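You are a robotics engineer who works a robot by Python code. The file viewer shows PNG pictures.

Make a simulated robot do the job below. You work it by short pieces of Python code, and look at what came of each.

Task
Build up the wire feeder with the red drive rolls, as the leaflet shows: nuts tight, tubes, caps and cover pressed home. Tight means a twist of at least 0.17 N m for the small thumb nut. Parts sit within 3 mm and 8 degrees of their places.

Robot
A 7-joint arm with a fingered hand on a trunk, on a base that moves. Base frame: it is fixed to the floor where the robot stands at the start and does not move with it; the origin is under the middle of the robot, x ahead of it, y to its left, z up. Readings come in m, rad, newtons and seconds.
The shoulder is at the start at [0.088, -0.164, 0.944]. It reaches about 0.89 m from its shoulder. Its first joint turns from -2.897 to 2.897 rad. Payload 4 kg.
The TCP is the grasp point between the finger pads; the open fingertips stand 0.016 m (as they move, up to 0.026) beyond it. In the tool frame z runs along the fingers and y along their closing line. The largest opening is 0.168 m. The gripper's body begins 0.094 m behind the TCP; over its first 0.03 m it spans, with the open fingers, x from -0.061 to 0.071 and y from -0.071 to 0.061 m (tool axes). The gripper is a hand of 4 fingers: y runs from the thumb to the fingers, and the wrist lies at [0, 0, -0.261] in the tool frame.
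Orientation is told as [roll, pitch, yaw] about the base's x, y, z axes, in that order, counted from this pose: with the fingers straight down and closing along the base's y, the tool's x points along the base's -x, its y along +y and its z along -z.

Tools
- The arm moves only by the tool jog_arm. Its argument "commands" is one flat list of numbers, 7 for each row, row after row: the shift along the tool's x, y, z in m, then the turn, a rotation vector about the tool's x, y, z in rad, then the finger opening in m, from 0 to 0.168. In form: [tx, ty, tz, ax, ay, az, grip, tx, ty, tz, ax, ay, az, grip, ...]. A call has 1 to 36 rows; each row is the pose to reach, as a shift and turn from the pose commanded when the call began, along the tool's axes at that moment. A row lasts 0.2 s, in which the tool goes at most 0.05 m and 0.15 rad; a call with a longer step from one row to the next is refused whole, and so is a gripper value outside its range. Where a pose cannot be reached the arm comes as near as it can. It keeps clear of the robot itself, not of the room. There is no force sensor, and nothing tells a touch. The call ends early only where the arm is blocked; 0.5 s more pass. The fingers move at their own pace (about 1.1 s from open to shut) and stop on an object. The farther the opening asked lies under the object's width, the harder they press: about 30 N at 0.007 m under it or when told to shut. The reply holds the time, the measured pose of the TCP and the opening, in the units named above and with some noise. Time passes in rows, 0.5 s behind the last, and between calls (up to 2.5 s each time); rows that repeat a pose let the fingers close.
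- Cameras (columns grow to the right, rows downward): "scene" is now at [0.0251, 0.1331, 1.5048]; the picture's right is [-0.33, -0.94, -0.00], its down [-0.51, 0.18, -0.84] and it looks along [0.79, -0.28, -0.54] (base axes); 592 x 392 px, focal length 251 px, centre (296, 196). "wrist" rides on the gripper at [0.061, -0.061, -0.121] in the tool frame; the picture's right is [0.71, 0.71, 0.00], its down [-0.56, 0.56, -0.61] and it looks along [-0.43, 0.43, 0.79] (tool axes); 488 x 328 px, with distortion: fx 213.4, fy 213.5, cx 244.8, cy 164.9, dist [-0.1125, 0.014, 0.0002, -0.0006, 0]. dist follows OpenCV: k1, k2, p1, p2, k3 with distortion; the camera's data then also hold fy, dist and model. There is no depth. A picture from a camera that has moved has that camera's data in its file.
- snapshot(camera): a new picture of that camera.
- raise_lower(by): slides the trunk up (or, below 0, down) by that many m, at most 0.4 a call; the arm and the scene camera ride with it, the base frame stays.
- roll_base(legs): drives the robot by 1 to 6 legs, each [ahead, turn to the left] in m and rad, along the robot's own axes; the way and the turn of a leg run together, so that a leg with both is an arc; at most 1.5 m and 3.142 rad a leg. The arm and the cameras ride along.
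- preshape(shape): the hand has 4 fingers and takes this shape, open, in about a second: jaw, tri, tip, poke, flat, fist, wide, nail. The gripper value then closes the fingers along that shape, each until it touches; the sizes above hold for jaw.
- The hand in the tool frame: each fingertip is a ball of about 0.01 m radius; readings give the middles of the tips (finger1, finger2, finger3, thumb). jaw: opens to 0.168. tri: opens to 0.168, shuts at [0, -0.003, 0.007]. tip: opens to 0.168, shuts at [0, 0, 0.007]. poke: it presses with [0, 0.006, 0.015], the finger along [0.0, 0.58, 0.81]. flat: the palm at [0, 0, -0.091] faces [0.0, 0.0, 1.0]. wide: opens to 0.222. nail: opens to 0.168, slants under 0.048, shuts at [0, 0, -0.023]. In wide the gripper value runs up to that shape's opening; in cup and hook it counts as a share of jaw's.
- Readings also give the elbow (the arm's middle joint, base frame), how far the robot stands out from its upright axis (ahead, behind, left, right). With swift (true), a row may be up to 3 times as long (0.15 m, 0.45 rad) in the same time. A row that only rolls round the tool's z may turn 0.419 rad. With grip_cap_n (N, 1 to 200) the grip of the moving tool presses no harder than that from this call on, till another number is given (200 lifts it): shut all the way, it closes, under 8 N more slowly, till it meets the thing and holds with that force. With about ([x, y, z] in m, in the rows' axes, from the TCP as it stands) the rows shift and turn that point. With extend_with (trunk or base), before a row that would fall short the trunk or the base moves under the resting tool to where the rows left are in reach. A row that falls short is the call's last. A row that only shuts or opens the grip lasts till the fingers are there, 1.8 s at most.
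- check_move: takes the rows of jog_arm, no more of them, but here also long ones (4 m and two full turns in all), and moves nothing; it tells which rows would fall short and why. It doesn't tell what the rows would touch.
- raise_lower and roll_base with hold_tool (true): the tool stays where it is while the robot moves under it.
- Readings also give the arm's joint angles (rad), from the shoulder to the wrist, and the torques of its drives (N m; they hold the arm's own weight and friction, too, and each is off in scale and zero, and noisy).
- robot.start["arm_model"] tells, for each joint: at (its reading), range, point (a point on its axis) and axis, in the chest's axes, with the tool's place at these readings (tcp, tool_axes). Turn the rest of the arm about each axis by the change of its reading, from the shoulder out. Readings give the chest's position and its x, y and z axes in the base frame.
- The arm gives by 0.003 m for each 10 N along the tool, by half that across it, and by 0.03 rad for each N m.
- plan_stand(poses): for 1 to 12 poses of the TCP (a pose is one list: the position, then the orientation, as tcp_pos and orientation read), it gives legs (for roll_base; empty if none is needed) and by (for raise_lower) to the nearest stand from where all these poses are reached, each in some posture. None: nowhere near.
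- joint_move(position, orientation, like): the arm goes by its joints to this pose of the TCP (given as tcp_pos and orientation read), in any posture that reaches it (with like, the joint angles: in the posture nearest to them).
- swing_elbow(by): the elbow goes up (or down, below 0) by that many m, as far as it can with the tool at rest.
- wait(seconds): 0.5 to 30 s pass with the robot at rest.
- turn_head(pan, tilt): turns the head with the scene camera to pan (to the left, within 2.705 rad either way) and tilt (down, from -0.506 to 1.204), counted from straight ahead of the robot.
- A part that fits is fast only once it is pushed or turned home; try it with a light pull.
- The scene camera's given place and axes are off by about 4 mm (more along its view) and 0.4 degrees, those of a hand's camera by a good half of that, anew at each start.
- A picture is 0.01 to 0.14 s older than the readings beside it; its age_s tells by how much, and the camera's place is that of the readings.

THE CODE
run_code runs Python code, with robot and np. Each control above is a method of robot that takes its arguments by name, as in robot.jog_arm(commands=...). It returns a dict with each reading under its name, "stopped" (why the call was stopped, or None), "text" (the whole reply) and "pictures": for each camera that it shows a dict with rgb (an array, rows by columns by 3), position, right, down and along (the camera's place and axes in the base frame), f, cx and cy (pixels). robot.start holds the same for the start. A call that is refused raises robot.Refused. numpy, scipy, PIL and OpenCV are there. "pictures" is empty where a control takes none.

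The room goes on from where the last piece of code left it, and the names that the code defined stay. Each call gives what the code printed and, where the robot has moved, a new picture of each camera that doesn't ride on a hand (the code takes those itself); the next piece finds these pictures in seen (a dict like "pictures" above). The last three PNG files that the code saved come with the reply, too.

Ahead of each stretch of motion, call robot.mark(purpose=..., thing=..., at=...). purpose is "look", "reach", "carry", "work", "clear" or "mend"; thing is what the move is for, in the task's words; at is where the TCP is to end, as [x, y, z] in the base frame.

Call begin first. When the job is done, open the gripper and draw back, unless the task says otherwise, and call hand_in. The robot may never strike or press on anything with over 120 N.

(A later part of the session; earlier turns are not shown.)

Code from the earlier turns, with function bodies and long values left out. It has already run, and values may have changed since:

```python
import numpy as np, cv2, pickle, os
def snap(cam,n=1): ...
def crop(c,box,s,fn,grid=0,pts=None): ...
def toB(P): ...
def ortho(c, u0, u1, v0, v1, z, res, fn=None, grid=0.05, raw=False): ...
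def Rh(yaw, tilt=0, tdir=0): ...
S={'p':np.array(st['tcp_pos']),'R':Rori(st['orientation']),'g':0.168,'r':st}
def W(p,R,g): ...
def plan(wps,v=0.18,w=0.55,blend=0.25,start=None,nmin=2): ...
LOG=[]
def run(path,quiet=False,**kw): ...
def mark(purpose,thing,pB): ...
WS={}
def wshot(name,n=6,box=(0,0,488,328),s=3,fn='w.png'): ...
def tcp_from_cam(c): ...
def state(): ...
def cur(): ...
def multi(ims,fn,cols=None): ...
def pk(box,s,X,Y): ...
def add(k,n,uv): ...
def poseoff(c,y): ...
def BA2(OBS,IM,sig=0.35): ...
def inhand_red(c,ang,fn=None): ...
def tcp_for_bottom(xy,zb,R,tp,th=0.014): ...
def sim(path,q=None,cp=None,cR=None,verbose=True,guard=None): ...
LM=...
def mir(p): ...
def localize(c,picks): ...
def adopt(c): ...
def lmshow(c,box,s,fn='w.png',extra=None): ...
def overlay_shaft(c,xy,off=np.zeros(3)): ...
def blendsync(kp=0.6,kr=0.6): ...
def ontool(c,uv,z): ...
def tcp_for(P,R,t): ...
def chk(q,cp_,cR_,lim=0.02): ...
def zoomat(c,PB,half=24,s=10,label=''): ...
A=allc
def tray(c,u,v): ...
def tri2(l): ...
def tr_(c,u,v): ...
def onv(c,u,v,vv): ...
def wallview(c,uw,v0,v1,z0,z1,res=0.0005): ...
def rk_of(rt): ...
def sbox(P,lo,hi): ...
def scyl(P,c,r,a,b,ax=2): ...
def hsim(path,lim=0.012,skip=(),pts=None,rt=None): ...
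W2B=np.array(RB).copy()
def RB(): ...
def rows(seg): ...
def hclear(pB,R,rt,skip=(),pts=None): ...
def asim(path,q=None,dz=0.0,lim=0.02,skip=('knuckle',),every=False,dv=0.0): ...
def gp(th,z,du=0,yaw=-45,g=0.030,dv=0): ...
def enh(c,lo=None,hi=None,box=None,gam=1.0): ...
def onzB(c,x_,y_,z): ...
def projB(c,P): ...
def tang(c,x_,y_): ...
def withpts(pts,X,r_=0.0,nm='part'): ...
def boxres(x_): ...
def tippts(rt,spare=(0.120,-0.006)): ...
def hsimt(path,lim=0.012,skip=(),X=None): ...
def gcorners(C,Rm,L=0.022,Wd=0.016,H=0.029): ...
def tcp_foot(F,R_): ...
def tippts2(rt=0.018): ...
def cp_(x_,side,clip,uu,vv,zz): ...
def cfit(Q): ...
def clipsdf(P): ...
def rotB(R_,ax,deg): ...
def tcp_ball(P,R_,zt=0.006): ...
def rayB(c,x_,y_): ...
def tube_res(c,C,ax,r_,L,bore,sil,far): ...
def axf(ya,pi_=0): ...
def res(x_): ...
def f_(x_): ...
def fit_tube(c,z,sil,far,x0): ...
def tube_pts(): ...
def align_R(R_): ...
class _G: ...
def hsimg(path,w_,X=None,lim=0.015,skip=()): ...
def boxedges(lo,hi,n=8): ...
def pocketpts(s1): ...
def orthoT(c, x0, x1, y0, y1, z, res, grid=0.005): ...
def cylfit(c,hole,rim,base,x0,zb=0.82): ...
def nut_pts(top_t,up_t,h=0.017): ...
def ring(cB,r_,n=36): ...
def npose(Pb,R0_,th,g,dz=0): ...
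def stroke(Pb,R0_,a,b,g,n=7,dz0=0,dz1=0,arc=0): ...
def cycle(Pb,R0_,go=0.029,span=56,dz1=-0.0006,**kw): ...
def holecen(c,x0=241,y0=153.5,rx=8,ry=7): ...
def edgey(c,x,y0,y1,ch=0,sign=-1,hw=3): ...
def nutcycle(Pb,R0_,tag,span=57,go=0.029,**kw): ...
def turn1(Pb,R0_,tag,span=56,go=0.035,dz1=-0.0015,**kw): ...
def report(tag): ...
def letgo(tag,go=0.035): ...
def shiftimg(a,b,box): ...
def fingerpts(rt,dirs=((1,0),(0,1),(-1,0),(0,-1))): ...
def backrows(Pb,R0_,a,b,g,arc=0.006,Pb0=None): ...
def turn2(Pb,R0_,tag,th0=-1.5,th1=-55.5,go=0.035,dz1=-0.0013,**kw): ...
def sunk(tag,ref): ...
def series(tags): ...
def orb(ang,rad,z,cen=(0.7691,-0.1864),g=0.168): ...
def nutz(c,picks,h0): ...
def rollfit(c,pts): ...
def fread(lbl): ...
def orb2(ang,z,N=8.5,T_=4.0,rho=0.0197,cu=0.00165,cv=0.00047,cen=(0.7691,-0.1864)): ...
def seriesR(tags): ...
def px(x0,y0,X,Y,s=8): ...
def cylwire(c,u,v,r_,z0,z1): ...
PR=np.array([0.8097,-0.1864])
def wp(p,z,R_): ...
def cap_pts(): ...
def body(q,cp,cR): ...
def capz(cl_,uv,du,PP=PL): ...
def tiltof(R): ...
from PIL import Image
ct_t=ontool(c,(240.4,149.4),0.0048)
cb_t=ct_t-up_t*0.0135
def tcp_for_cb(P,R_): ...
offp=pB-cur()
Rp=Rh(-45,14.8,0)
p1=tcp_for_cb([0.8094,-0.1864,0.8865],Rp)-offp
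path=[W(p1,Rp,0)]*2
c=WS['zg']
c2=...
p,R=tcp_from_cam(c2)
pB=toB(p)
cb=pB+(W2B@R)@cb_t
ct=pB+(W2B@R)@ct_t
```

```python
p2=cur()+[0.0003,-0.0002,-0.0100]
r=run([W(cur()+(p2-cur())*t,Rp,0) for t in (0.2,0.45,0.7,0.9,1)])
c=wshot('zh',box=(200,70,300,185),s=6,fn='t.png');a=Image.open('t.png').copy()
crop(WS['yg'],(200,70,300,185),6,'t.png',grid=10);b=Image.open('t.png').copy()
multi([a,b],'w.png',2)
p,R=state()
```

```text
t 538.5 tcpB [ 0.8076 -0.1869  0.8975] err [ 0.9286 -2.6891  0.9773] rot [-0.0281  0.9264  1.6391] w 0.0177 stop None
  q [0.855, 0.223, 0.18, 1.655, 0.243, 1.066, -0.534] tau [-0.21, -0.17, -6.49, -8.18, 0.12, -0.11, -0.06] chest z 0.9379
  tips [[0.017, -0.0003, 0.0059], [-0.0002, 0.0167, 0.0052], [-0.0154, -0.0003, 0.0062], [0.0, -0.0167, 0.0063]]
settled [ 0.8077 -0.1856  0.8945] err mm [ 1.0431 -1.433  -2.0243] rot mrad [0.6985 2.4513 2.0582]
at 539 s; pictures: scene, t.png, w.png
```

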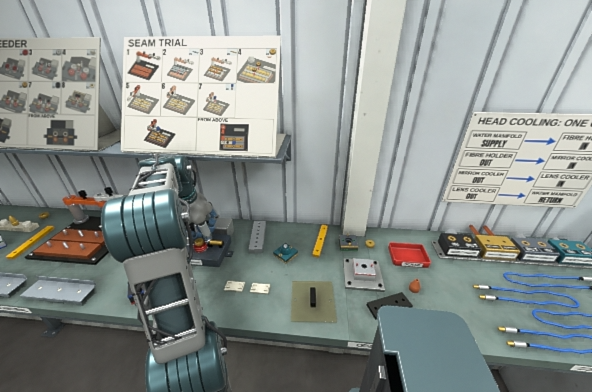

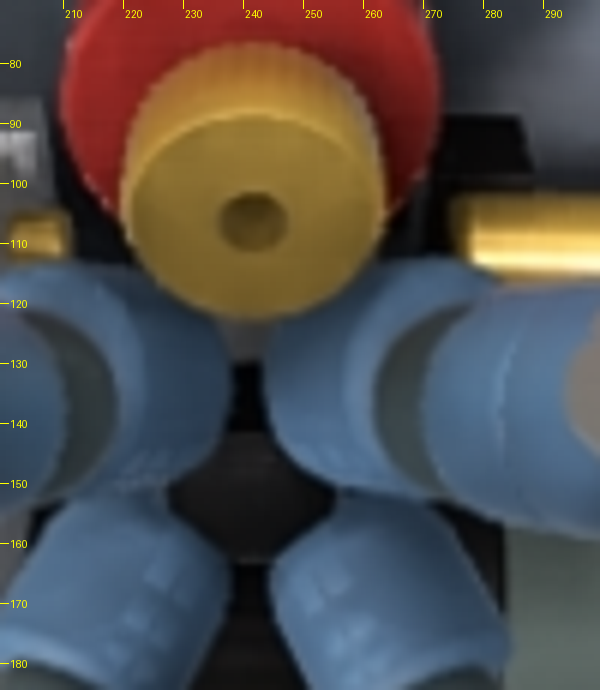

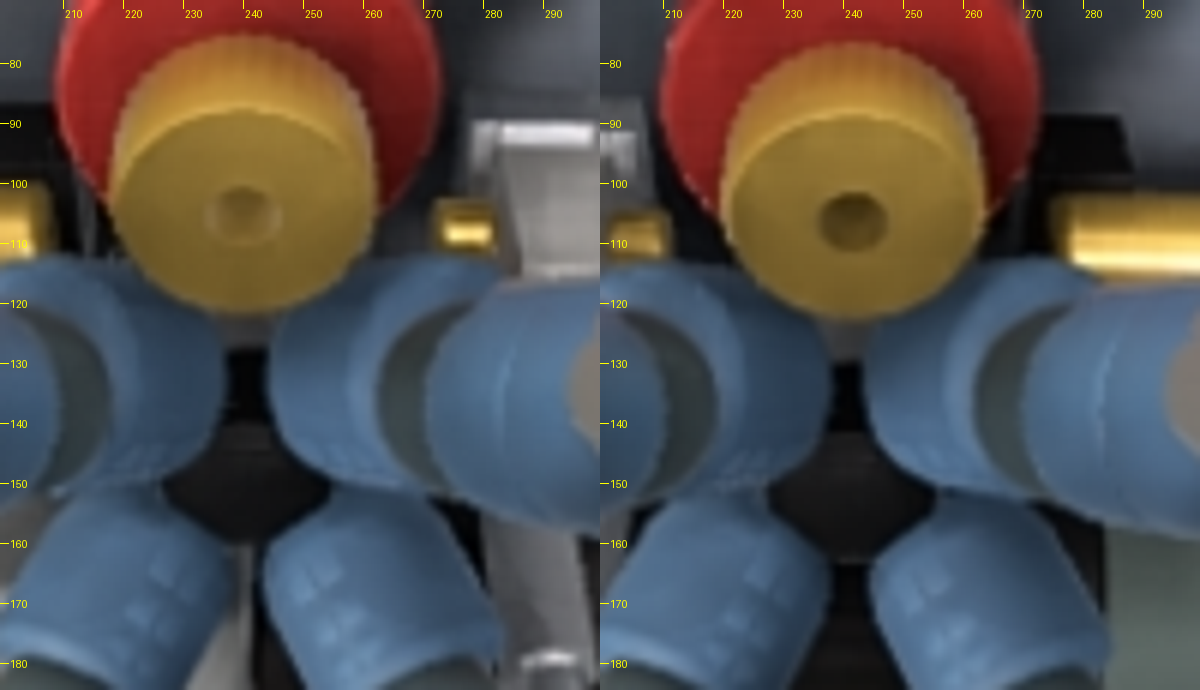

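```python
Rq=Rh(-45,16.6,0)
pu=np.array([0.8115,-0.1864,0.9145])-np.array([0.0008,-0.0018,-0.0015]);print(pu)
path=plan([W(cur()+[0.001,0,0.010],Rh(-45,15.8,0),0.028),W(pu,Rq,0.028)],v=0.05,start=(S['p'],S['R'],0.028))
asim(path,lim=0.02);hsim(path,0.006,rt=0.0235,skip=('cap2',))
for k in ['yh','yi']:print(k,toB(tcp_from_cam(WS[k])[0]))
```

```text
[ 0.8107 -0.1846  0.916 ]
n 5 q [ 0.85  0.22  0.16  1.62  0.29  1.08 -0.57] e 0.0 {'shelf/j6': (0.0088, 0), 'leaf/j6': (0.0084, 0), 'shelf/neck': (0.0054, 4)}
{'postR': (0.0025, 'f1d0.4', 0), 'rFR': (0.0028, 'f3d0.0', 0), 'rRR': (0.0006, 'f3d0.0', 0), 'guide': (-0.0014, 'f0d0.1', 0), 'tubeR': (0.0042, 'f3d0.0', 0), 'nutR': (0.0036, 'f3d0.2', 0)}
yh [ 0.8093 -0.1087  0.9153]
yi [ 0.8098 -0.1076  0.9135]
at 539 s; pictures: none, as the robot has not moved
```

```python
mark('clear','black cap',pu)
r=run([W(cur(),Rp,0.025)],quiet=True);print(r['width'],r['fingertips'])
path=plan([W(cur()+[0.001,0,0.010],Rh(-45,15.8,0),0.025),W(pu,Rq,0.025)],v=0.05)
r=run(path)
c=wshot('zi',box=(200,70,300,185),s=6,fn='t.png');a=Image.open('t.png').copy()
crop(WS['yh'],(200,70,300,185),6,'t.png',grid=10);b=Image.open('t.png').copy()
multi([a,b],'w.png',2)
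p,R=state()
```

```text
0.0268 [[0.0215, -0.0001, 0.0048], [0.0002, 0.0195, 0.0057], [-0.0199, 0.0005, 0.0057], [0.0, -0.02, 0.0045]]
t 540.9 tcpB [ 0.8115 -0.1862  0.9145] err [ 0.8339 -1.5595 -1.5   ] rot [-4.3306  3.6562  2.0127] w 0.0261 stop None
  q [0.846, 0.218, 0.164, 1.621, 0.298, 1.086, -0.576] tau [-0.52, -0.07, -7.21, -8.98, 0.27, -0.53, -0.06] chest z 0.9378
  tips [[0.0215, -0.0001, 0.0069], [0.0, 0.0225, 0.007], [-0.0226, -0.0004, 0.0054], [0.0005, -0.0217, 0.0058]]
settled [ 0.8099 -0.1849  0.9123] err mm [-0.8027 -0.3229 -3.7431] rot mrad [-5.1021  3.7624  2.4653]
at 541 s; pictures: scene, t.png, w.png
```

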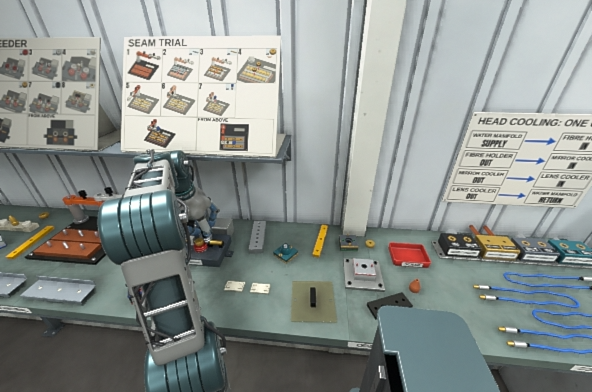

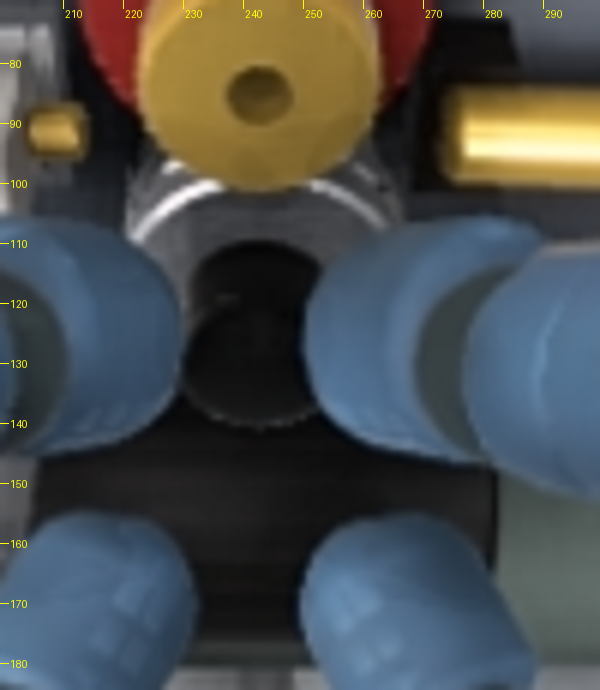

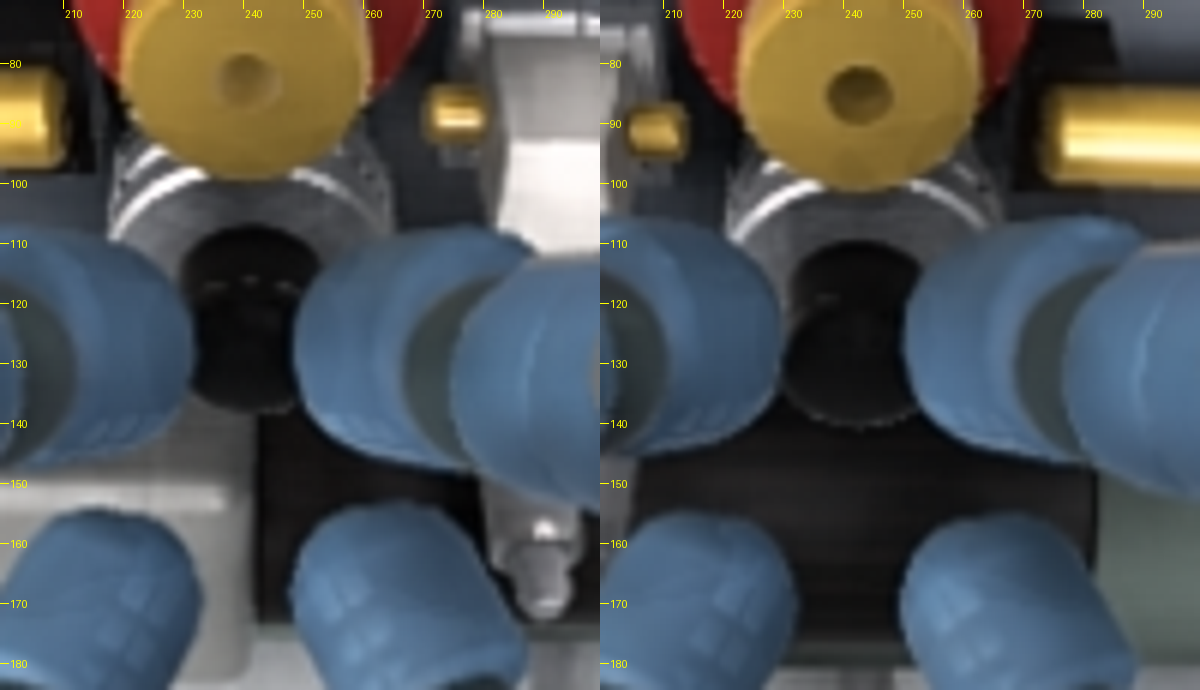

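```python
c=WS['zi']
lmshow(c,(210,30,390,200),6)
for k in ['nutR','nutL','postF','postR','skFR','skFL']: print(k,projB(c,LM[k]))
print(grip_cap if 'grip_cap' in globals() else None)
for l in LOG[-40:]: print(toB(l[0]),tiltof(l[1]),l[2],toB(np.array(l[3]['tcp_pos'])),l[3]['joint torques'][3],l[3]['clock'])
```

```text
nutR [[238.2023  85.9291]]
nutL [[367.2845  90.1316]]
postF [[324.8262  56.6478]]
postR [[288.6234 172.9184]]
skFR [[275.6957  73.5763]]
skFL [[314.5668  75.0938]]
None
[ 0.695  -0.1973  0.917 ] (np.float64(0.0), np.float64(0.0)) 0.168 [ 0.6955 -0.1959  0.9178] -8.94 445.7
[ 0.6955 -0.1946  0.8985] (np.float64(0.0), np.float64(0.0)) 0.168 [ 0.6961 -0.1941  0.8982] -8.48 453.0
[ 0.6746 -0.1942  0.9   ] (np.float64(0.0), np.float64(0.0)) 0.168 [ 0.6759 -0.197   0.9016] -7.44 454.1
[ 0.66   -0.1769  0.9   ] (np.float64(0.0), np.float64(0.0)) 0.168 [ 0.6583 -0.1771  0.9001] -9.45 455.2
[ 0.6774 -0.1623  0.9   ] (np.float64(0.0), np.float64(0.0)) 0.168 [ 0.6733 -0.1602  0.899 ] -11.45 456.3
[ 0.6919 -0.1796  0.9   ] (np.float64(0.0), np.float64(0.0)) 0.168 [ 0.6938 -0.1799  0.9012] -7.34 457.4
[ 0.6991 -0.1845  0.8988] (np.float64(0.0), np.float64(0.0)) 0.168 [ 0.6991 -0.1858  0.9004] -8.58 465.1
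[ 0.7007 -0.1863  0.8978] (np.float64(0.0), np.float64(0.0)) 0.168 [ 0.7011 -0.1873  0.8994] -8.9 472.9
[ 0.7007 -0.1863  0.8978] (np.float64(0.0), np.float64(0.0)) 0.168 [ 0.7    -0.1864  0.9005] -8.87 480.6
[ 0.7684 -0.1867  0.9154] (np.float64(6.5), np.float64(26.0)) 0.035 [ 0.768  -0.1875  0.9171] -8.34 483.1
[ 0.7684 -0.1861  0.8961] (np.float64(6.5), np.float64(-27.0)) 0 [ 0.7683 -0.1872  0.8977] -10.02 487.2
[ 0.7687 -0.1864  0.8944] (np.float64(6.5), np.float64(-3.0)) 0 [ 0.7675 -0.1874  0.8956] -10.36 492.7
[ 0.7687 -0.1861  0.8934] (np.float64(6.5), np.float64(-22.0)) 0 [ 0.7674 -0.1871  0.8953] -9.47 493.6
[ 0.7687 -0.1861  0.8964] (np.float64(6.5), np.float64(-22.0)) 0.028 [ 0.7691 -0.1872  0.8973] -9.52 494.4
[ 0.7543 -0.5722  0.8585] (np.float64(8.0), np.float64(-0.0)) 0.032 [ 0.7535 -0.5731  0.8591] -8.62 498.3
[ 0.7537 -0.5712  0.8381] (np.float64(8.0), np.float64(-0.0)) 0.032 [ 0.754  -0.5731  0.8406] -8.68 499.1
[ 0.7537 -0.5701  0.8363] (np.float64(8.0), np.float64(-0.0)) 0.032 [ 0.7538 -0.5711  0.8401] -6.95 499.6
[ 0.7537 -0.5701  0.8363] (np.float64(8.0), np.float64(-0.0)) 0 [ 0.7532 -0.5711  0.8385] -7.75 500.5
[ 0.7537 -0.5701  0.8543] (np.float64(8.0), np.float64(-0.0)) 0 [ 0.7525 -0.5719  0.8554] -8.76 501.9
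[ 0.8064 -0.1067  0.9064] (np.float64(13.4), np.float64(0.0)) 0 [ 0.8062 -0.1056  0.9087] -8.68 505.8
[ 0.8065 -0.1069  0.8949] (np.float64(13.4), np.float64(0.0)) 0 [ 0.806  -0.1074  0.8958] -8.13 507.0
[ 0.8105 -0.1066  0.914 ] (np.float64(14.8), np.float64(-0.0)) 0.028 [ 0.8095 -0.1088  0.9145] -14.27 508.9
[ 0.8101 -0.1064  0.9135] (np.float64(16.4), np.float64(-0.0)) 0 [ 0.8102 -0.1075  0.9155] -9.06 510.5
[ 0.8127 -0.1056  0.8975] (np.float64(16.4), np.float64(-0.0)) 0 [ 0.8105 -0.1062  0.9134] 4.7 511.6
[ 0.8082 -0.1065  0.8956] (np.float64(14.8), np.float64(-0.0)) 0.029 [ 0.81   -0.1075  0.8981] -9.33 514.0
[ 0.8082 -0.1065  0.8956] (np.float64(14.8), np.float64(-0.0)) 0 [ 0.8098 -0.1068  0.8987] -7.48 515.3
[ 0.8068 -0.1062  0.893 ] (np.float64(14.8), np.float64(-0.0)) 0.028 [ 0.8075 -0.1078  0.8941] -8.52 516.8
[ 0.8068 -0.1062  0.893 ] (np.float64(14.8), np.float64(-0.0)) 0 [ 0.8073 -0.1067  0.8946] -8.51 517.7
[ 0.8068 -0.1062  0.8965] (np.float64(14.8), np.float64(-0.0)) 0 [ 0.8088 -0.1072  0.8952] -11.48 518.8
[ 0.8068 -0.1062  0.8965] (np.float64(14.8), np.float64(-0.0)) 0.028 [ 0.8078 -0.1078  0.8975] -8.63 519.7
[ 0.7401 -0.5105  0.9231] (np.float64(9.0), np.float64(-26.0)) 0.028 [ 0.7394 -0.5125  0.9247] -8.64 523.0
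[ 0.7435 -0.7903  0.8573] (np.float64(9.0), np.float64(-26.0)) 0.028 [ 0.7444 -0.7927  0.8564] -9.23 526.5
[ 0.746  -0.7916  0.8385] (np.float64(9.0), np.float64(-26.0)) 0.028 [ 0.7471 -0.7923  0.8395] -7.38 527.7
[ 0.746  -0.7916  0.8385] (np.float64(9.0), np.float64(-26.0)) 0.0 [ 0.747  -0.792   0.8398] -7.6 528.6
[ 0.746  -0.7916  0.8565] (np.float64(9.0), np.float64(-26.0)) 0.0 [ 0.7475 -0.793   0.8579] -8.58 530.2
[ 0.8066 -0.1861  0.9076] (np.float64(15.6), np.float64(-0.0)) 0 [ 0.8075 -0.1881  0.9051] -8.98 536.1
[ 0.8064 -0.184   0.9065] (np.float64(14.8), np.float64(-0.0)) 0 [ 0.8074 -0.1865  0.9057] -9.0 537.0
[ 0.8067 -0.1842  0.8965] (np.float64(14.8), np.float64(-0.0)) 0 [ 0.8076 -0.1869  0.8975] -8.18 538.5
[ 0.8067 -0.1842  0.8965] (np.float64(14.8), np.float64(-0.0)) 0.025 [ 0.8076 -0.1867  0.8971] -7.69 539.6
[ 0.8107 -0.1846  0.916 ] (np.float64(16.6), np.float64(0.0)) 0.025 [ 0.8115 -0.1862  0.9145] -8.98 540.9
at 541 s; pictures: w.png
```

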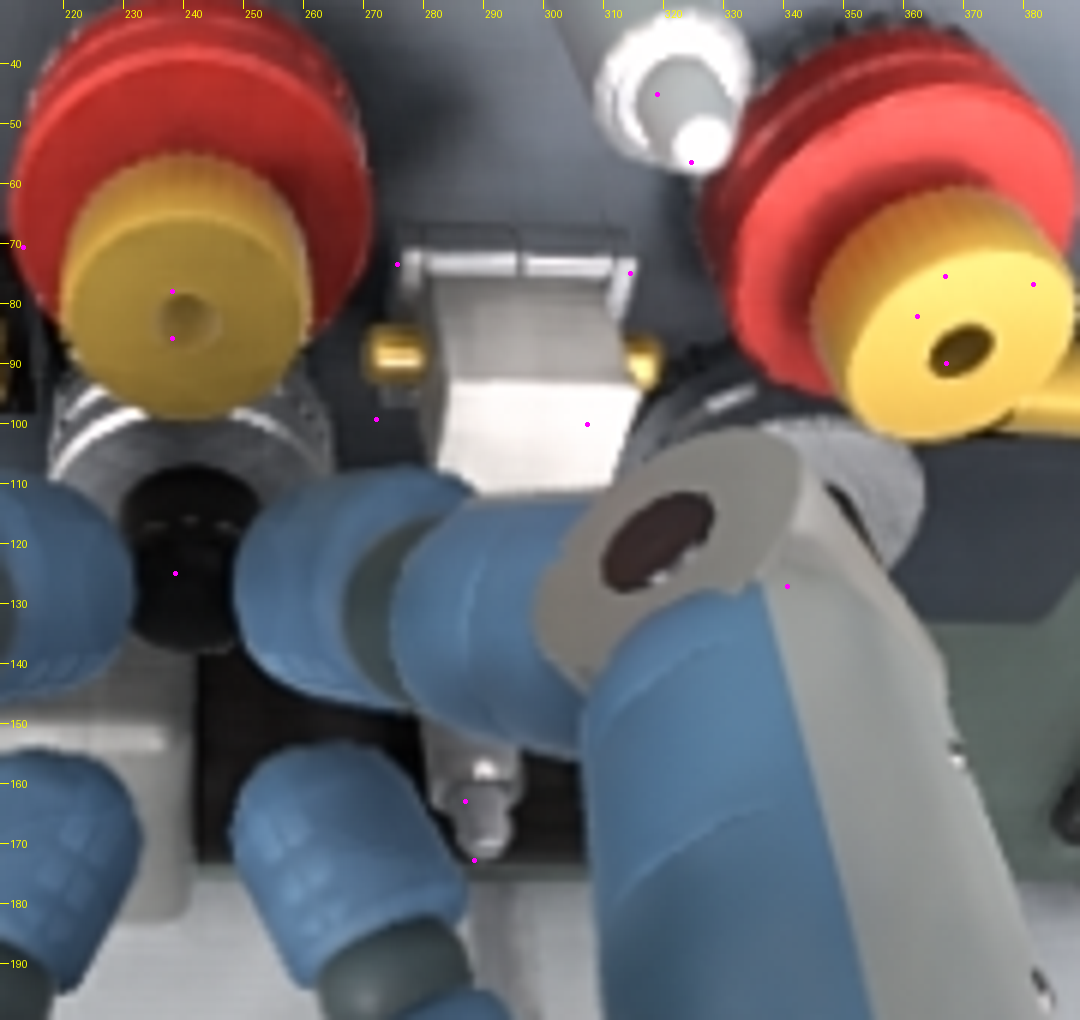

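```python
c=WS['zi']
c2=localize(c,dict(nutR=(240.8,82.7),nutL=(369.7,87.8),postF=(326.4,53.3),postR=(290.4,170.3),skFR=(277.0,71.2),skFL=(315.4,72.6)))
p,R=tcp_from_cam(c2);pB=toB(p);print(pB,cur())
mark('work','black cap',[0.811,-0.1864,0.912])
pu2=cur()+[0,0,0.001]
r=run([W(pu2,Rq,0.0)]*5,grip_cap_n=30)
c=wshot('zj',box=(200,70,300,185),s=6,fn='t.png');a=Image.open('t.png').copy()
crop(WS['yi'],(200,70,300,185),6,'t.png',grid=10);b=Image.open('t.png').copy()
multi([a,b],'w.png',2)
p,R=state()
```

```text
offset [-0.5127 -0.7962 -0.732   0.6306 -1.0996  1.9063] res px [-0.5  0.3 -1.2 -0.4  0.4 -0.1 -0.4  0.1  0.3  0.   0.5  0.2]
[ 0.8106 -0.1862  0.9143] [ 0.8107 -0.1846  0.916 ]
t 542.3 tcpB [ 0.8112 -0.1865  0.9161] err [ 0.4873 -1.9198 -0.9   ] rot [-4.3306  3.6562  2.0127] w 0.0 stop None
  q [0.846, 0.218, 0.164, 1.616, 0.302, 1.091, -0.579] tau [-0.09, 0.01, -7.2, -8.97, 0.17, -0.43, -0.03] chest z 0.9378
  tips [[0.0098, -0.0008, 0.0087], [0.0003, 0.0084, 0.008], [-0.0095, 0.0, 0.0076], [-0.0004, -0.008, 0.0073]]
settled [ 0.8115 -0.1867  0.915 ] err mm [ 0.8364 -2.1284 -1.9516] rot mrad [-3.5151  2.9721  2.9355]
at 542 s; pictures: scene, t.png, w.png
```

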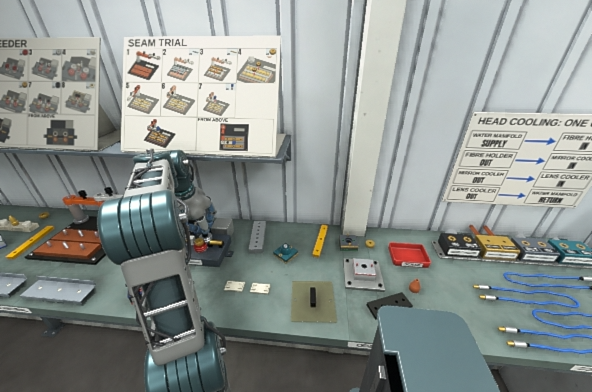

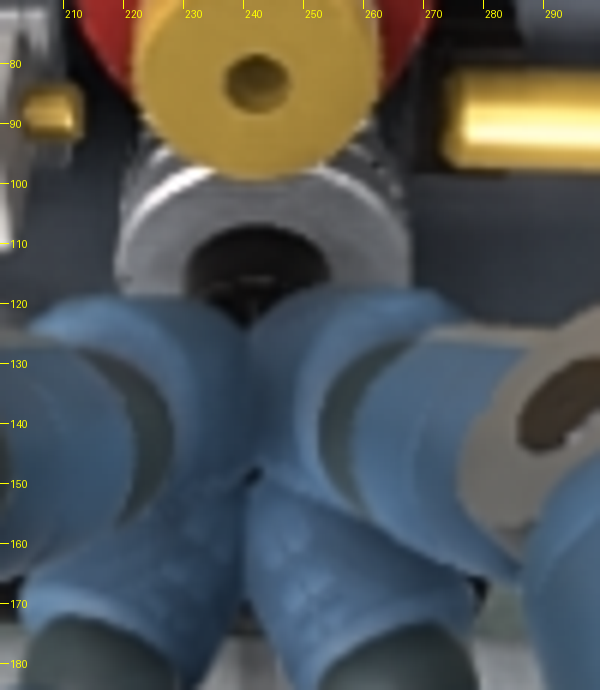

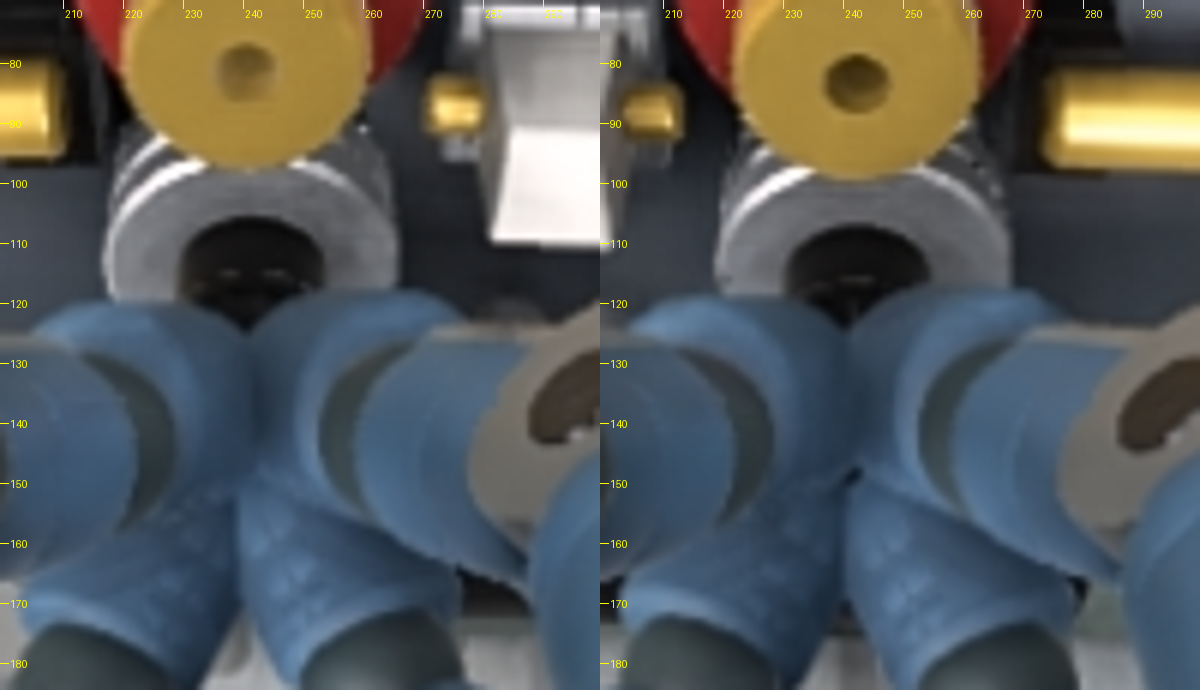

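```python
p0=cur();p3=p0+[0.0016,0,-0.0178]
r=run([W(p0+(p3-p0)*t,Rq,0) for t in (0.25,0.55,0.85,1,1)])
c=wshot('zk',box=(200,70,300,185),s=6,fn='t.png');a=Image.open('t.png').copy()
crop(WS['yj'],(200,70,300,185),6,'t.png',grid=10);b=Image.open('t.png').copy()
multi([a,b],'w.png',2)
p,R=state()
```

```text
t 543.4 tcpB [ 0.8104 -0.1862  0.9119] err [-1.8823 -1.6236 12.7   ] rot [ 5.8846 -5.544   1.8409] w 0.0 stop None
  q [0.846, 0.223, 0.164, 1.637, 0.276, 1.063, -0.557] tau [1.04, 0.22, 0.82, 1.69, -0.37, 0.41, 0.0] chest z 0.9371
  tips [[0.0083, -0.0004, 0.0067], [0.0003, 0.0084, 0.008], [-0.0104, -0.0005, 0.0068], [-0.0004, -0.008, 0.0073]]
settled [ 0.8117 -0.1849  0.9108] err mm [-0.5907 -0.2977 11.6017] rot mrad [ 5.1618 -5.1781  2.566 ]
at 543 s; pictures: scene, t.png, w.png
```

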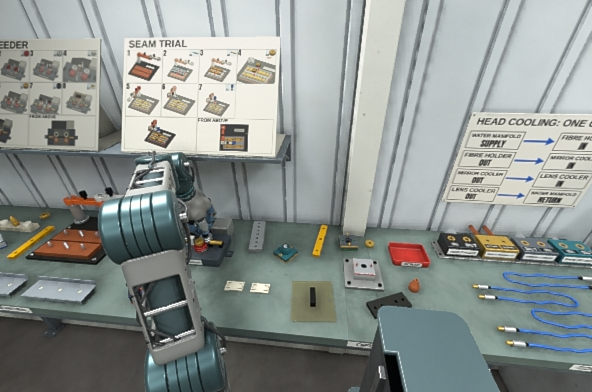

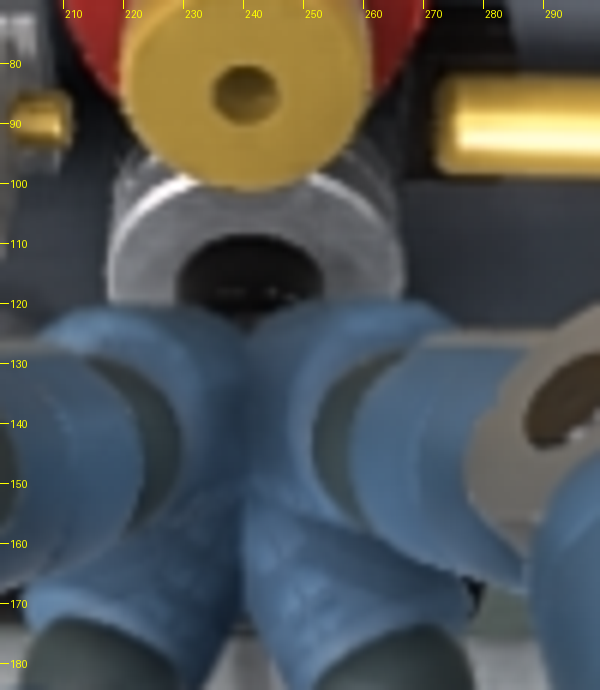

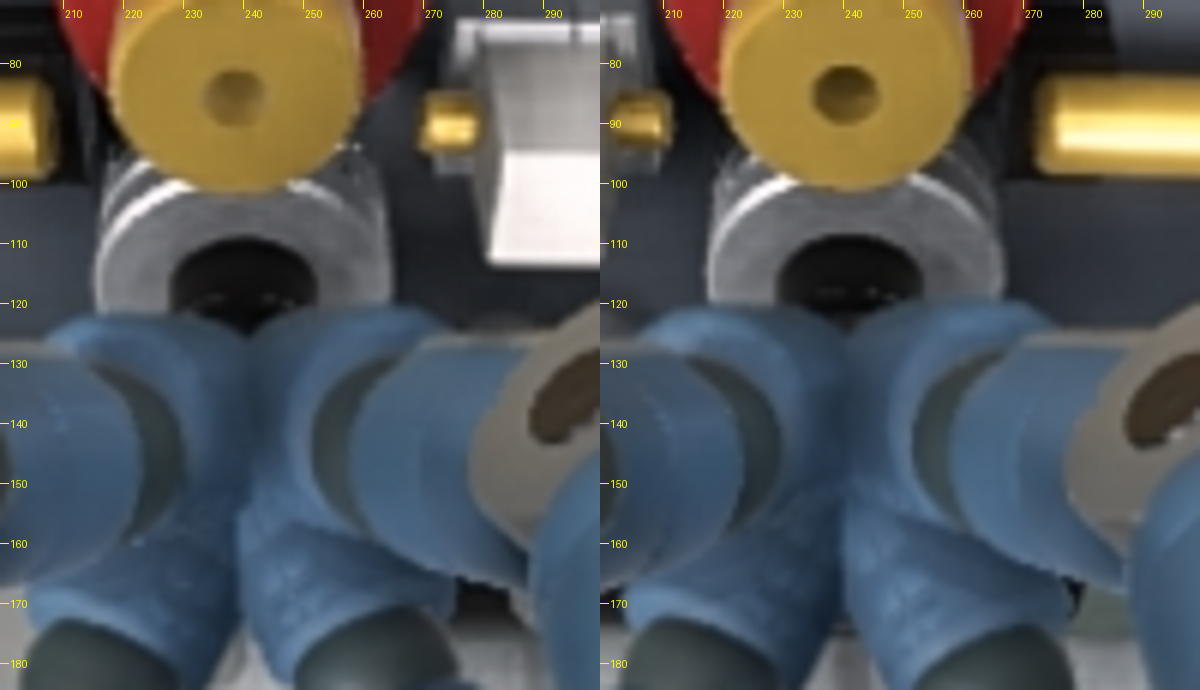

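```python
p4=cur()+[0.0004,0,-0.003]
r=run([W(p4,Rq,0)]*2)
c=wshot('zl',box=(200,70,300,185),s=6)
p,R=state()
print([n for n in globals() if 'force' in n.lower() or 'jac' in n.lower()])
```

```text
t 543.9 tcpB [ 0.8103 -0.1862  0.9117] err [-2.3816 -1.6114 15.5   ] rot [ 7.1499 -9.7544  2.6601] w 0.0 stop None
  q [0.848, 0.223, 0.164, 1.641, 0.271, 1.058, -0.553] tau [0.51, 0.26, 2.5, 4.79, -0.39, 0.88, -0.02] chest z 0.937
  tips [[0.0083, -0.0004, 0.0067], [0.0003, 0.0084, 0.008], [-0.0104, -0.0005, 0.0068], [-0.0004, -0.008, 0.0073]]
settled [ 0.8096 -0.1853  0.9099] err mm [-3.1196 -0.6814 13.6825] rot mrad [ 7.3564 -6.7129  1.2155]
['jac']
at 544 s; pictures: scene, w.png
```

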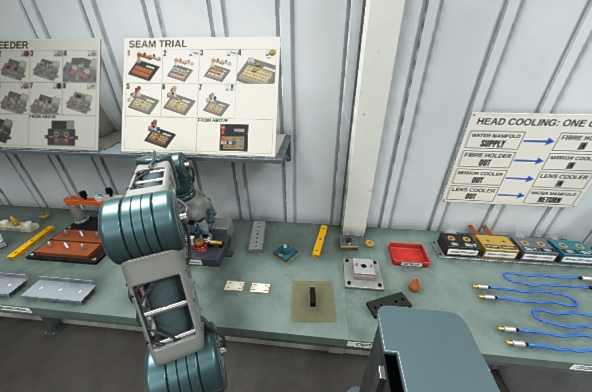

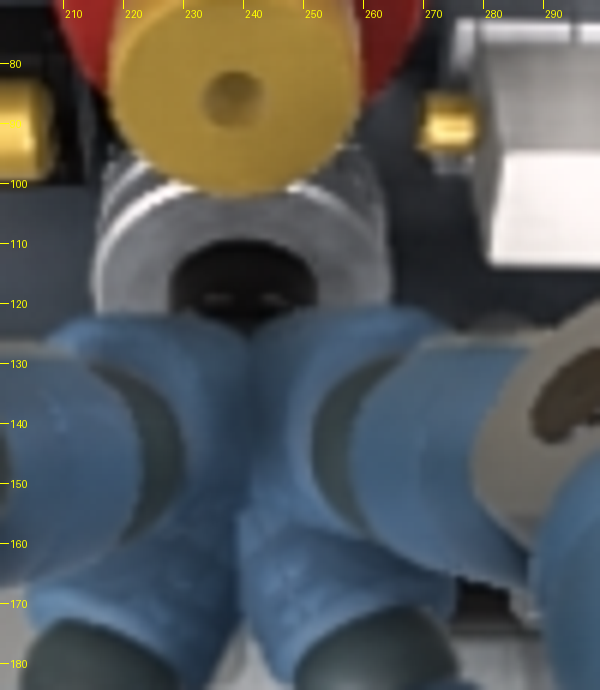

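```python
sc=snap('scene',8);A['d0']=sc
crop(sc,(280,270,350,335),12,'a.png',grid=10)
print(list(A.keys()))
ortho(sc,0.55,0.74,-0.66,-0.46,0.823,0.00025,'b.png',grid=0.02)
for k in ['r1j','xa','va','ya']:
    c=WS[k];print(k,toB(np.array(c['position'])),projB(c,np.array([0.643,-0.555,0.823])))
for k in A:
    c=A[k]
    try: print(k,toB(np.array(c['position'])),projB(c,np.array([0.643,-0.555,0.823])))
    except Exception as e: print(k,e)
```

```text
['r2a', 'r2b', 'r2c', 'r2d', 't0', 't1', 'fa', 'fb', 'r1a', 'r1b', 'r1c', 'r1d', 'r1e', 'r1f', 'r1g', 'r1h', 'r1i', 'r1j', 'fc', 'fd', 'fe', 'ff', 'fg', 'r2e', 'r2f', 'r2g', 'r2h', 'fh', 'fi', 'fj', 'fk', 'fl', 'g1a', 'g1b', 'g1c', 'g1d', 'g1e', 'g1f', 'g2a', 'g2b', 'g2c', 'g2d', 'g2e', 'g2f', 'g2g', 'g2h', 'rel4', 'c0', 'c1', 'c2', 'c3', 'c4', 'c5', 'c6', 'c7', 'c8', 'c9', 'c10', 'c11', 'd0']
r1j [ 0.6498 -0.3936  1.0526] [[81.2043 37.1073]]
xa [ 0.6216 -0.4159  0.9741] [[25.47   70.6022]]
va [ 0.5963 -0.4629  0.9811] [[ 80.9594 -50.6989]]
ya [ 0.6529 -0.5728  0.9671] [[274.6685 -56.643 ]]
r2a [ 0.7926 -0.8107  1.0063] [[ 8689554.5087 -8033942.7257]]
r2b [ 0.8237 -0.8065  0.952 ] [[-52629.9554  49027.0647]]
r2c [ 0.8252 -0.8059  0.9483] [[-31647.8598  29506.7282]]
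r2d [ 0.8124 -0.8049  0.9832] [[-19706311.3788  19657364.0689]]
t0 [ 0.8124 -0.805   0.9833] [[-21413776.9699  21360571.0647]]
t1 [ 0.8125 -0.805   0.9835] [[-22166264.3469  22130043.868 ]]
fa [ 0.6424 -0.1587  1.0567] [[-26.1052 109.4769]]
fb [ 0.6479 -0.1666  1.0568] [[-22.4458 108.8183]]
r1a [ 0.7264 -0.4498  0.9649] [[39451.9174 59919.675 ]]
r1b [ 0.7262 -0.4502  0.9661] [[43574.3481 66607.0777]]
r1c [ 0.8043 -0.4502  0.9473] [[2262.6341 3887.1134]]
r1d [ 0.8116 -0.4502  0.9482] [[ 9472.8506 18229.0851]]
r1e [ 0.8139 -0.45    0.9489] [[ 9630.3407 18728.8367]]
r1f [ 0.7806 -0.4488  0.9451] [[169878.8575 285663.201 ]]
r1g [ 0.797  -0.4557  0.9544] [[5.7631e+07 1.2626e+08]]
r1h [ 0.7949 -0.4539  0.9508] [[ 9723538.4393 20440427.6354]]
r1i [ 0.7856 -0.4564  0.9557] [[2444898.0926 5041832.9068]]
r1j [ 0.6498 -0.3936  1.0526] [[81.2043 37.1073]]
fc [ 0.6514 -0.0952  1.0543] [[-43.3218 132.3433]]
fd [ 0.6774 -0.0724  1.0184] [[-83.4636 153.5468]]
fe [ 0.6804 -0.0707  0.9971] [[-110.9498  162.7009]]
ff [ 0.68   -0.0706  0.9931] [[-116.6569  164.7625]]
fg [ 0.6574 -0.083   1.0462] [[-86.2776 120.6562]]
r2e [ 0.7943 -0.8056  1.0105] [[ 7598826.4342 -7438241.0295]]
r2f [ 0.8149 -0.8121  0.951 ] [[-9779771.0992  6741960.1158]]
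r2g [ 0.8275 -0.8006  0.954 ] [[-690980.2482  639711.5265]]
r2h [ 0.8134 -0.8069  0.9835] [[-1.9801e+13  1.7615e+13]]
fh [ 0.656  -0.2034  1.0508] [[-5829.8301 -4474.3852]]
fi [ 0.6762 -0.2112  1.0179] [[-42981.1493 -31833.2839]]
fj [ 0.6763 -0.2121  0.9992] [[-177657.038  -125479.0617]]
fk [ 0.6778 -0.2133  0.9932] [[-375020.1528 -262826.7953]]
fl [ 0.6512 -0.1986  1.0543] [[-4493.3892 -3505.0505]]
g1a [0.5907 0.0247 0.9804] [[-38617343.3176 -16140905.4675]]
g1b [0.5941 0.0218 0.9516] [[2.5286e+14 9.7637e+13]]
g1c [0.5899 0.0184 0.9802] [[-14526367.8082  -5912919.1772]]
g1d [ 0.6965 -0.1194  1.007 ] [[-1672859.2608  -903032.3943]]
g1e [ 0.6976 -0.1185  0.9921] [[-9632230.2728 -4927872.5195]]
g1f [ 0.6545 -0.1041  1.0453] [[-2916.7758 -1249.9909]]
g2a [0.5925 0.4462 1.0528] [[-12765.3355  -1884.9768]]
g2b [0.7276 0.4598 0.9648] [[1.1388e+08 1.8297e+07]]
g2c [0.8092 0.442  0.9463] [[13614250.9184  2844701.004 ]]
g2d [0.8242 0.4423 0.9519] [[41336708.4837  9135203.7493]]
g2e [0.8247 0.4418 0.9503] [[28304214.3665  6189132.2124]]
g2f [0.5884 0.4539 1.0586] [[-1305.4181    96.4396]]
g2g [ 0.6938 -0.173   1.0052] [[-1757.6524  -513.7767]]
g2h [ 0.6954 -0.1744  0.9914] [[-2934.5103  -836.1907]]
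rel4 [ 0.6795 -0.1652  1.0322] [[-564.8469 -127.6146]]
c0 [0.0412 0.129  1.5048] [[375.5265 221.0931]]
c1 [0.0475 0.1985 1.5117] [[661.5151 374.0491]]
c2 [-0.0085  0.1176  1.4604] [[239.4306  45.3112]]
c3 [ 0.342  -0.2712  1.4919] [[431.8121 332.5717]]
c4 [ 0.3296 -0.3419  1.5008] [[289.2305 313.2233]]
c5 [ 0.3297 -0.342   1.5009] [[289.2013 313.2643]]
c6 [ 0.3297 -0.342   1.5009] [[289.2013 313.2643]]
c7 [ 0.3386 -0.2715  1.4851] [[427.2211 306.0144]]
c8 [ 0.2046 -0.5375  1.3183] [[320.2238 273.381 ]]
c9 [ 0.2113 -0.246   1.4284] [[432.3251 313.4446]]
c10 [0.2158 0.3095 1.4283] [[671.0528 334.659 ]]
c11 [0.2159 0.3098 1.3298] [[705.9569 309.8096]]
d0 [ 0.2047 -0.5566  1.4201] [[313.1349 299.0231]]
at 544 s; pictures: a.png, b.png
```

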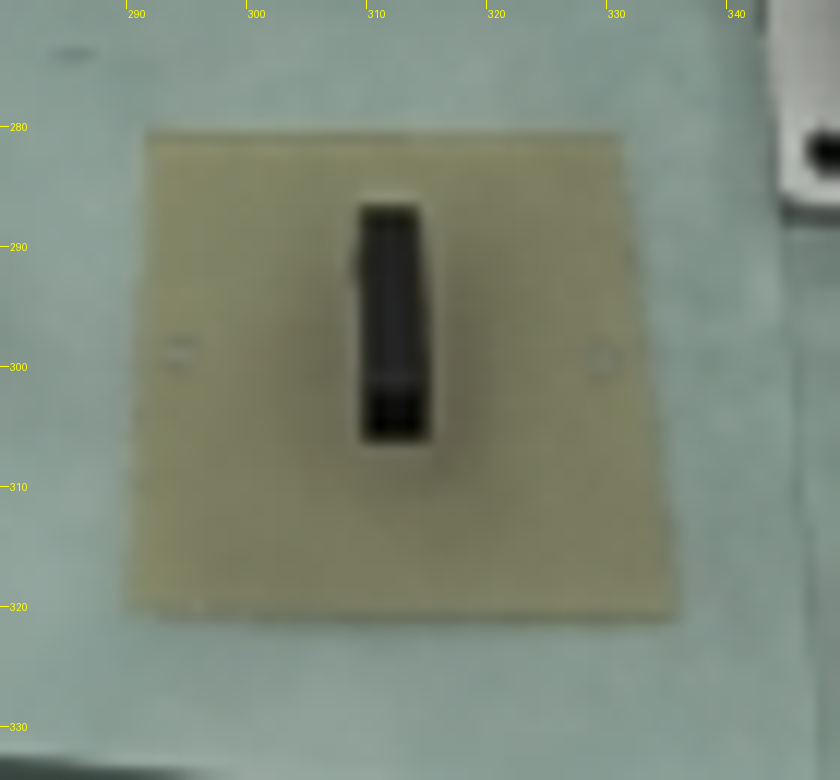

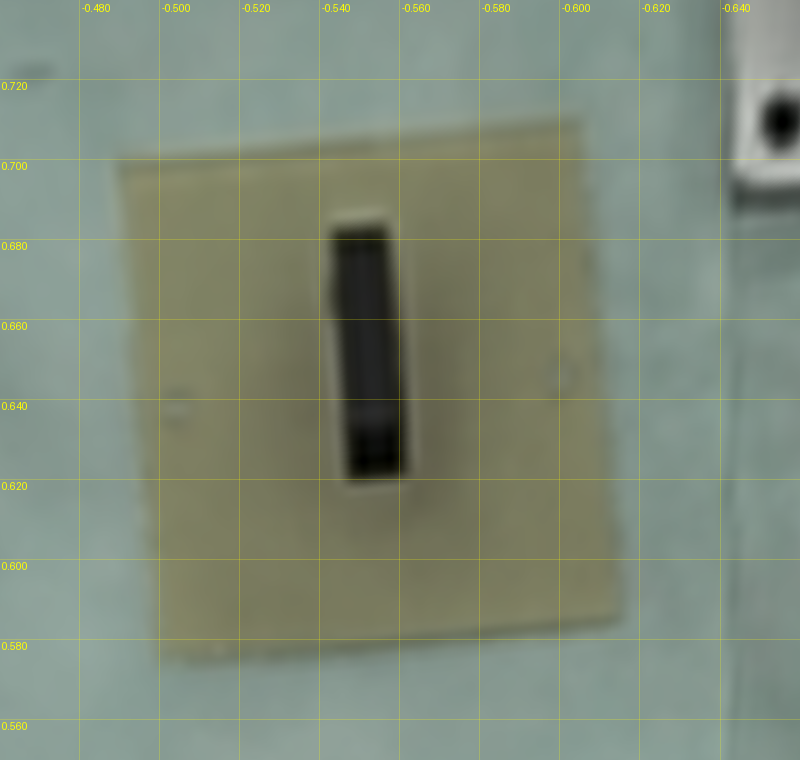

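```python
ims=[]
for k in ['r1j','xa']:
    ortho(WS[k],0.55,0.74,-0.66,-0.46,0.823,0.0004,'t.png',grid=0.02);ims.append(Image.open('t.png').copy())
for k in ['c8','c3']:
    ortho(A[k],0.55,0.74,-0.66,-0.46,0.823,0.0004,'t.png',grid=0.02);ims.append(Image.open('t.png').copy())
multi(ims,'a.png',2)
for k in ['c0','c1','c2','c3','c4','c5','c6','c7','c8','c9','c10','c11']:
    print(k,projB(A[k],np.array([0.93,0.25,1.25])),toB(np.array(A[k]['position'])))
import os;print(sorted(os.listdir('.')))
```

```text
c0 [[129.5962 134.1612]] [0.0412 0.129  1.5048]
c1 [[361.4537 143.7125]] [0.0475 0.1985 1.5117]
c2 [[-340.0311   14.2694]] [-0.0085  0.1176  1.4604]
c3 [[148.3319  96.2693]] [ 0.342  -0.2712  1.4919]
c4 [[-552.458   337.4476]] [ 0.3296 -0.3419  1.5008]
c5 [[-552.9816  337.7614]] [ 0.3297 -0.342   1.5009]
c6 [[-552.9816  337.7614]] [ 0.3297 -0.342   1.5009]
c7 [[142.9631  69.2888]] [ 0.3386 -0.2715  1.4851]
c8 [[47.3563 72.5311]] [ 0.2046 -0.5375  1.3183]
c9 [[158.1082 113.1874]] [ 0.2113 -0.246   1.4284]
c10 [[343.4341 117.7555]] [0.2158 0.3095 1.4283]
c11 [[347.2362  78.8757]] [0.2159 0.3098 1.3298]
['.link', '.mark', '.new', '.shown', 'a.png', 'b.png', 'c.png', 'm.png', 'now.json', 'pics', 'printed.txt', 's.png', 's0.png', 't.png', 'w.png']
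at 544 s; pictures: t.png, a.png
```

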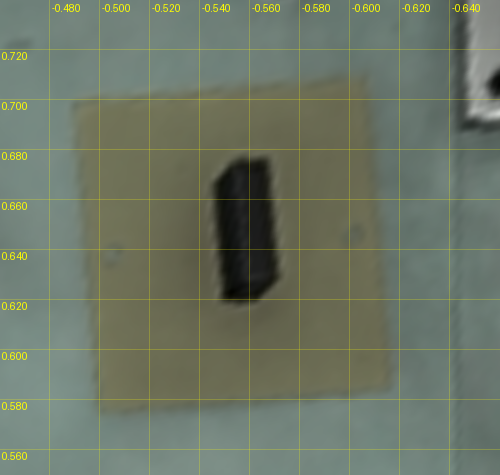

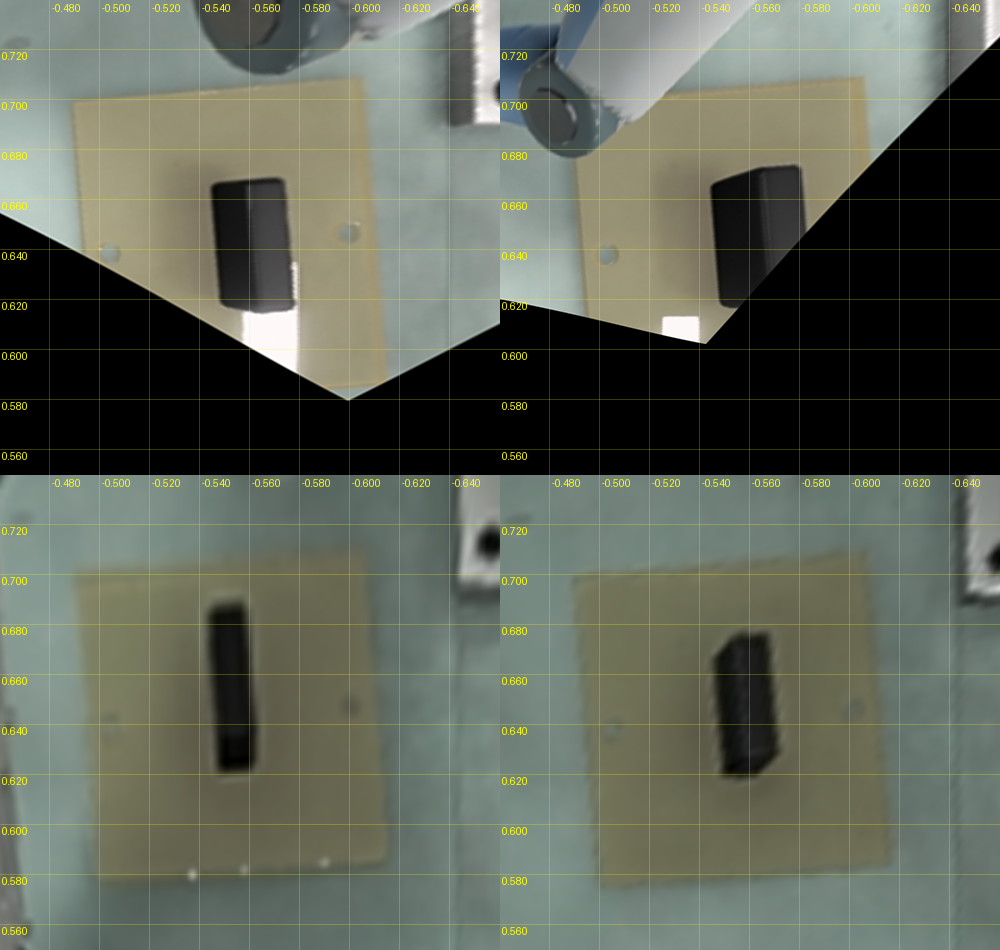

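```python
crop(A['c11'],(250,20,440,160),5.5,'a.png',grid=20)
crop(A['c10'],(250,50,440,190),5.5,'b.png',grid=20)
```

```text
Traceback (most recent call last):
  File "code294", line 1, in <module>
    crop(A['c11'],(250,20,440,160),5.5,'a.png',grid=20)
    ~~~~^^^^^^^^^^^^^^^^^^^^^^^^^^^^^^^^^^^^^^^^^^^^^^^
  File "code2", line 33, in crop
    im=im.resize((im.width*s,im.height*s),Image.BICUBIC)
TypeError: 'float' object cannot be interpreted as an integer
at 544 s; pictures: none, as the robot has not moved
```

```python
crop(A['c11'],(270,20,440,160),6,'a.png',grid=20)
crop(A['c10'],(270,50,440,190),6,'b.png',grid=20)
```

```text
at 544 s; pictures: a.png, b.png
```

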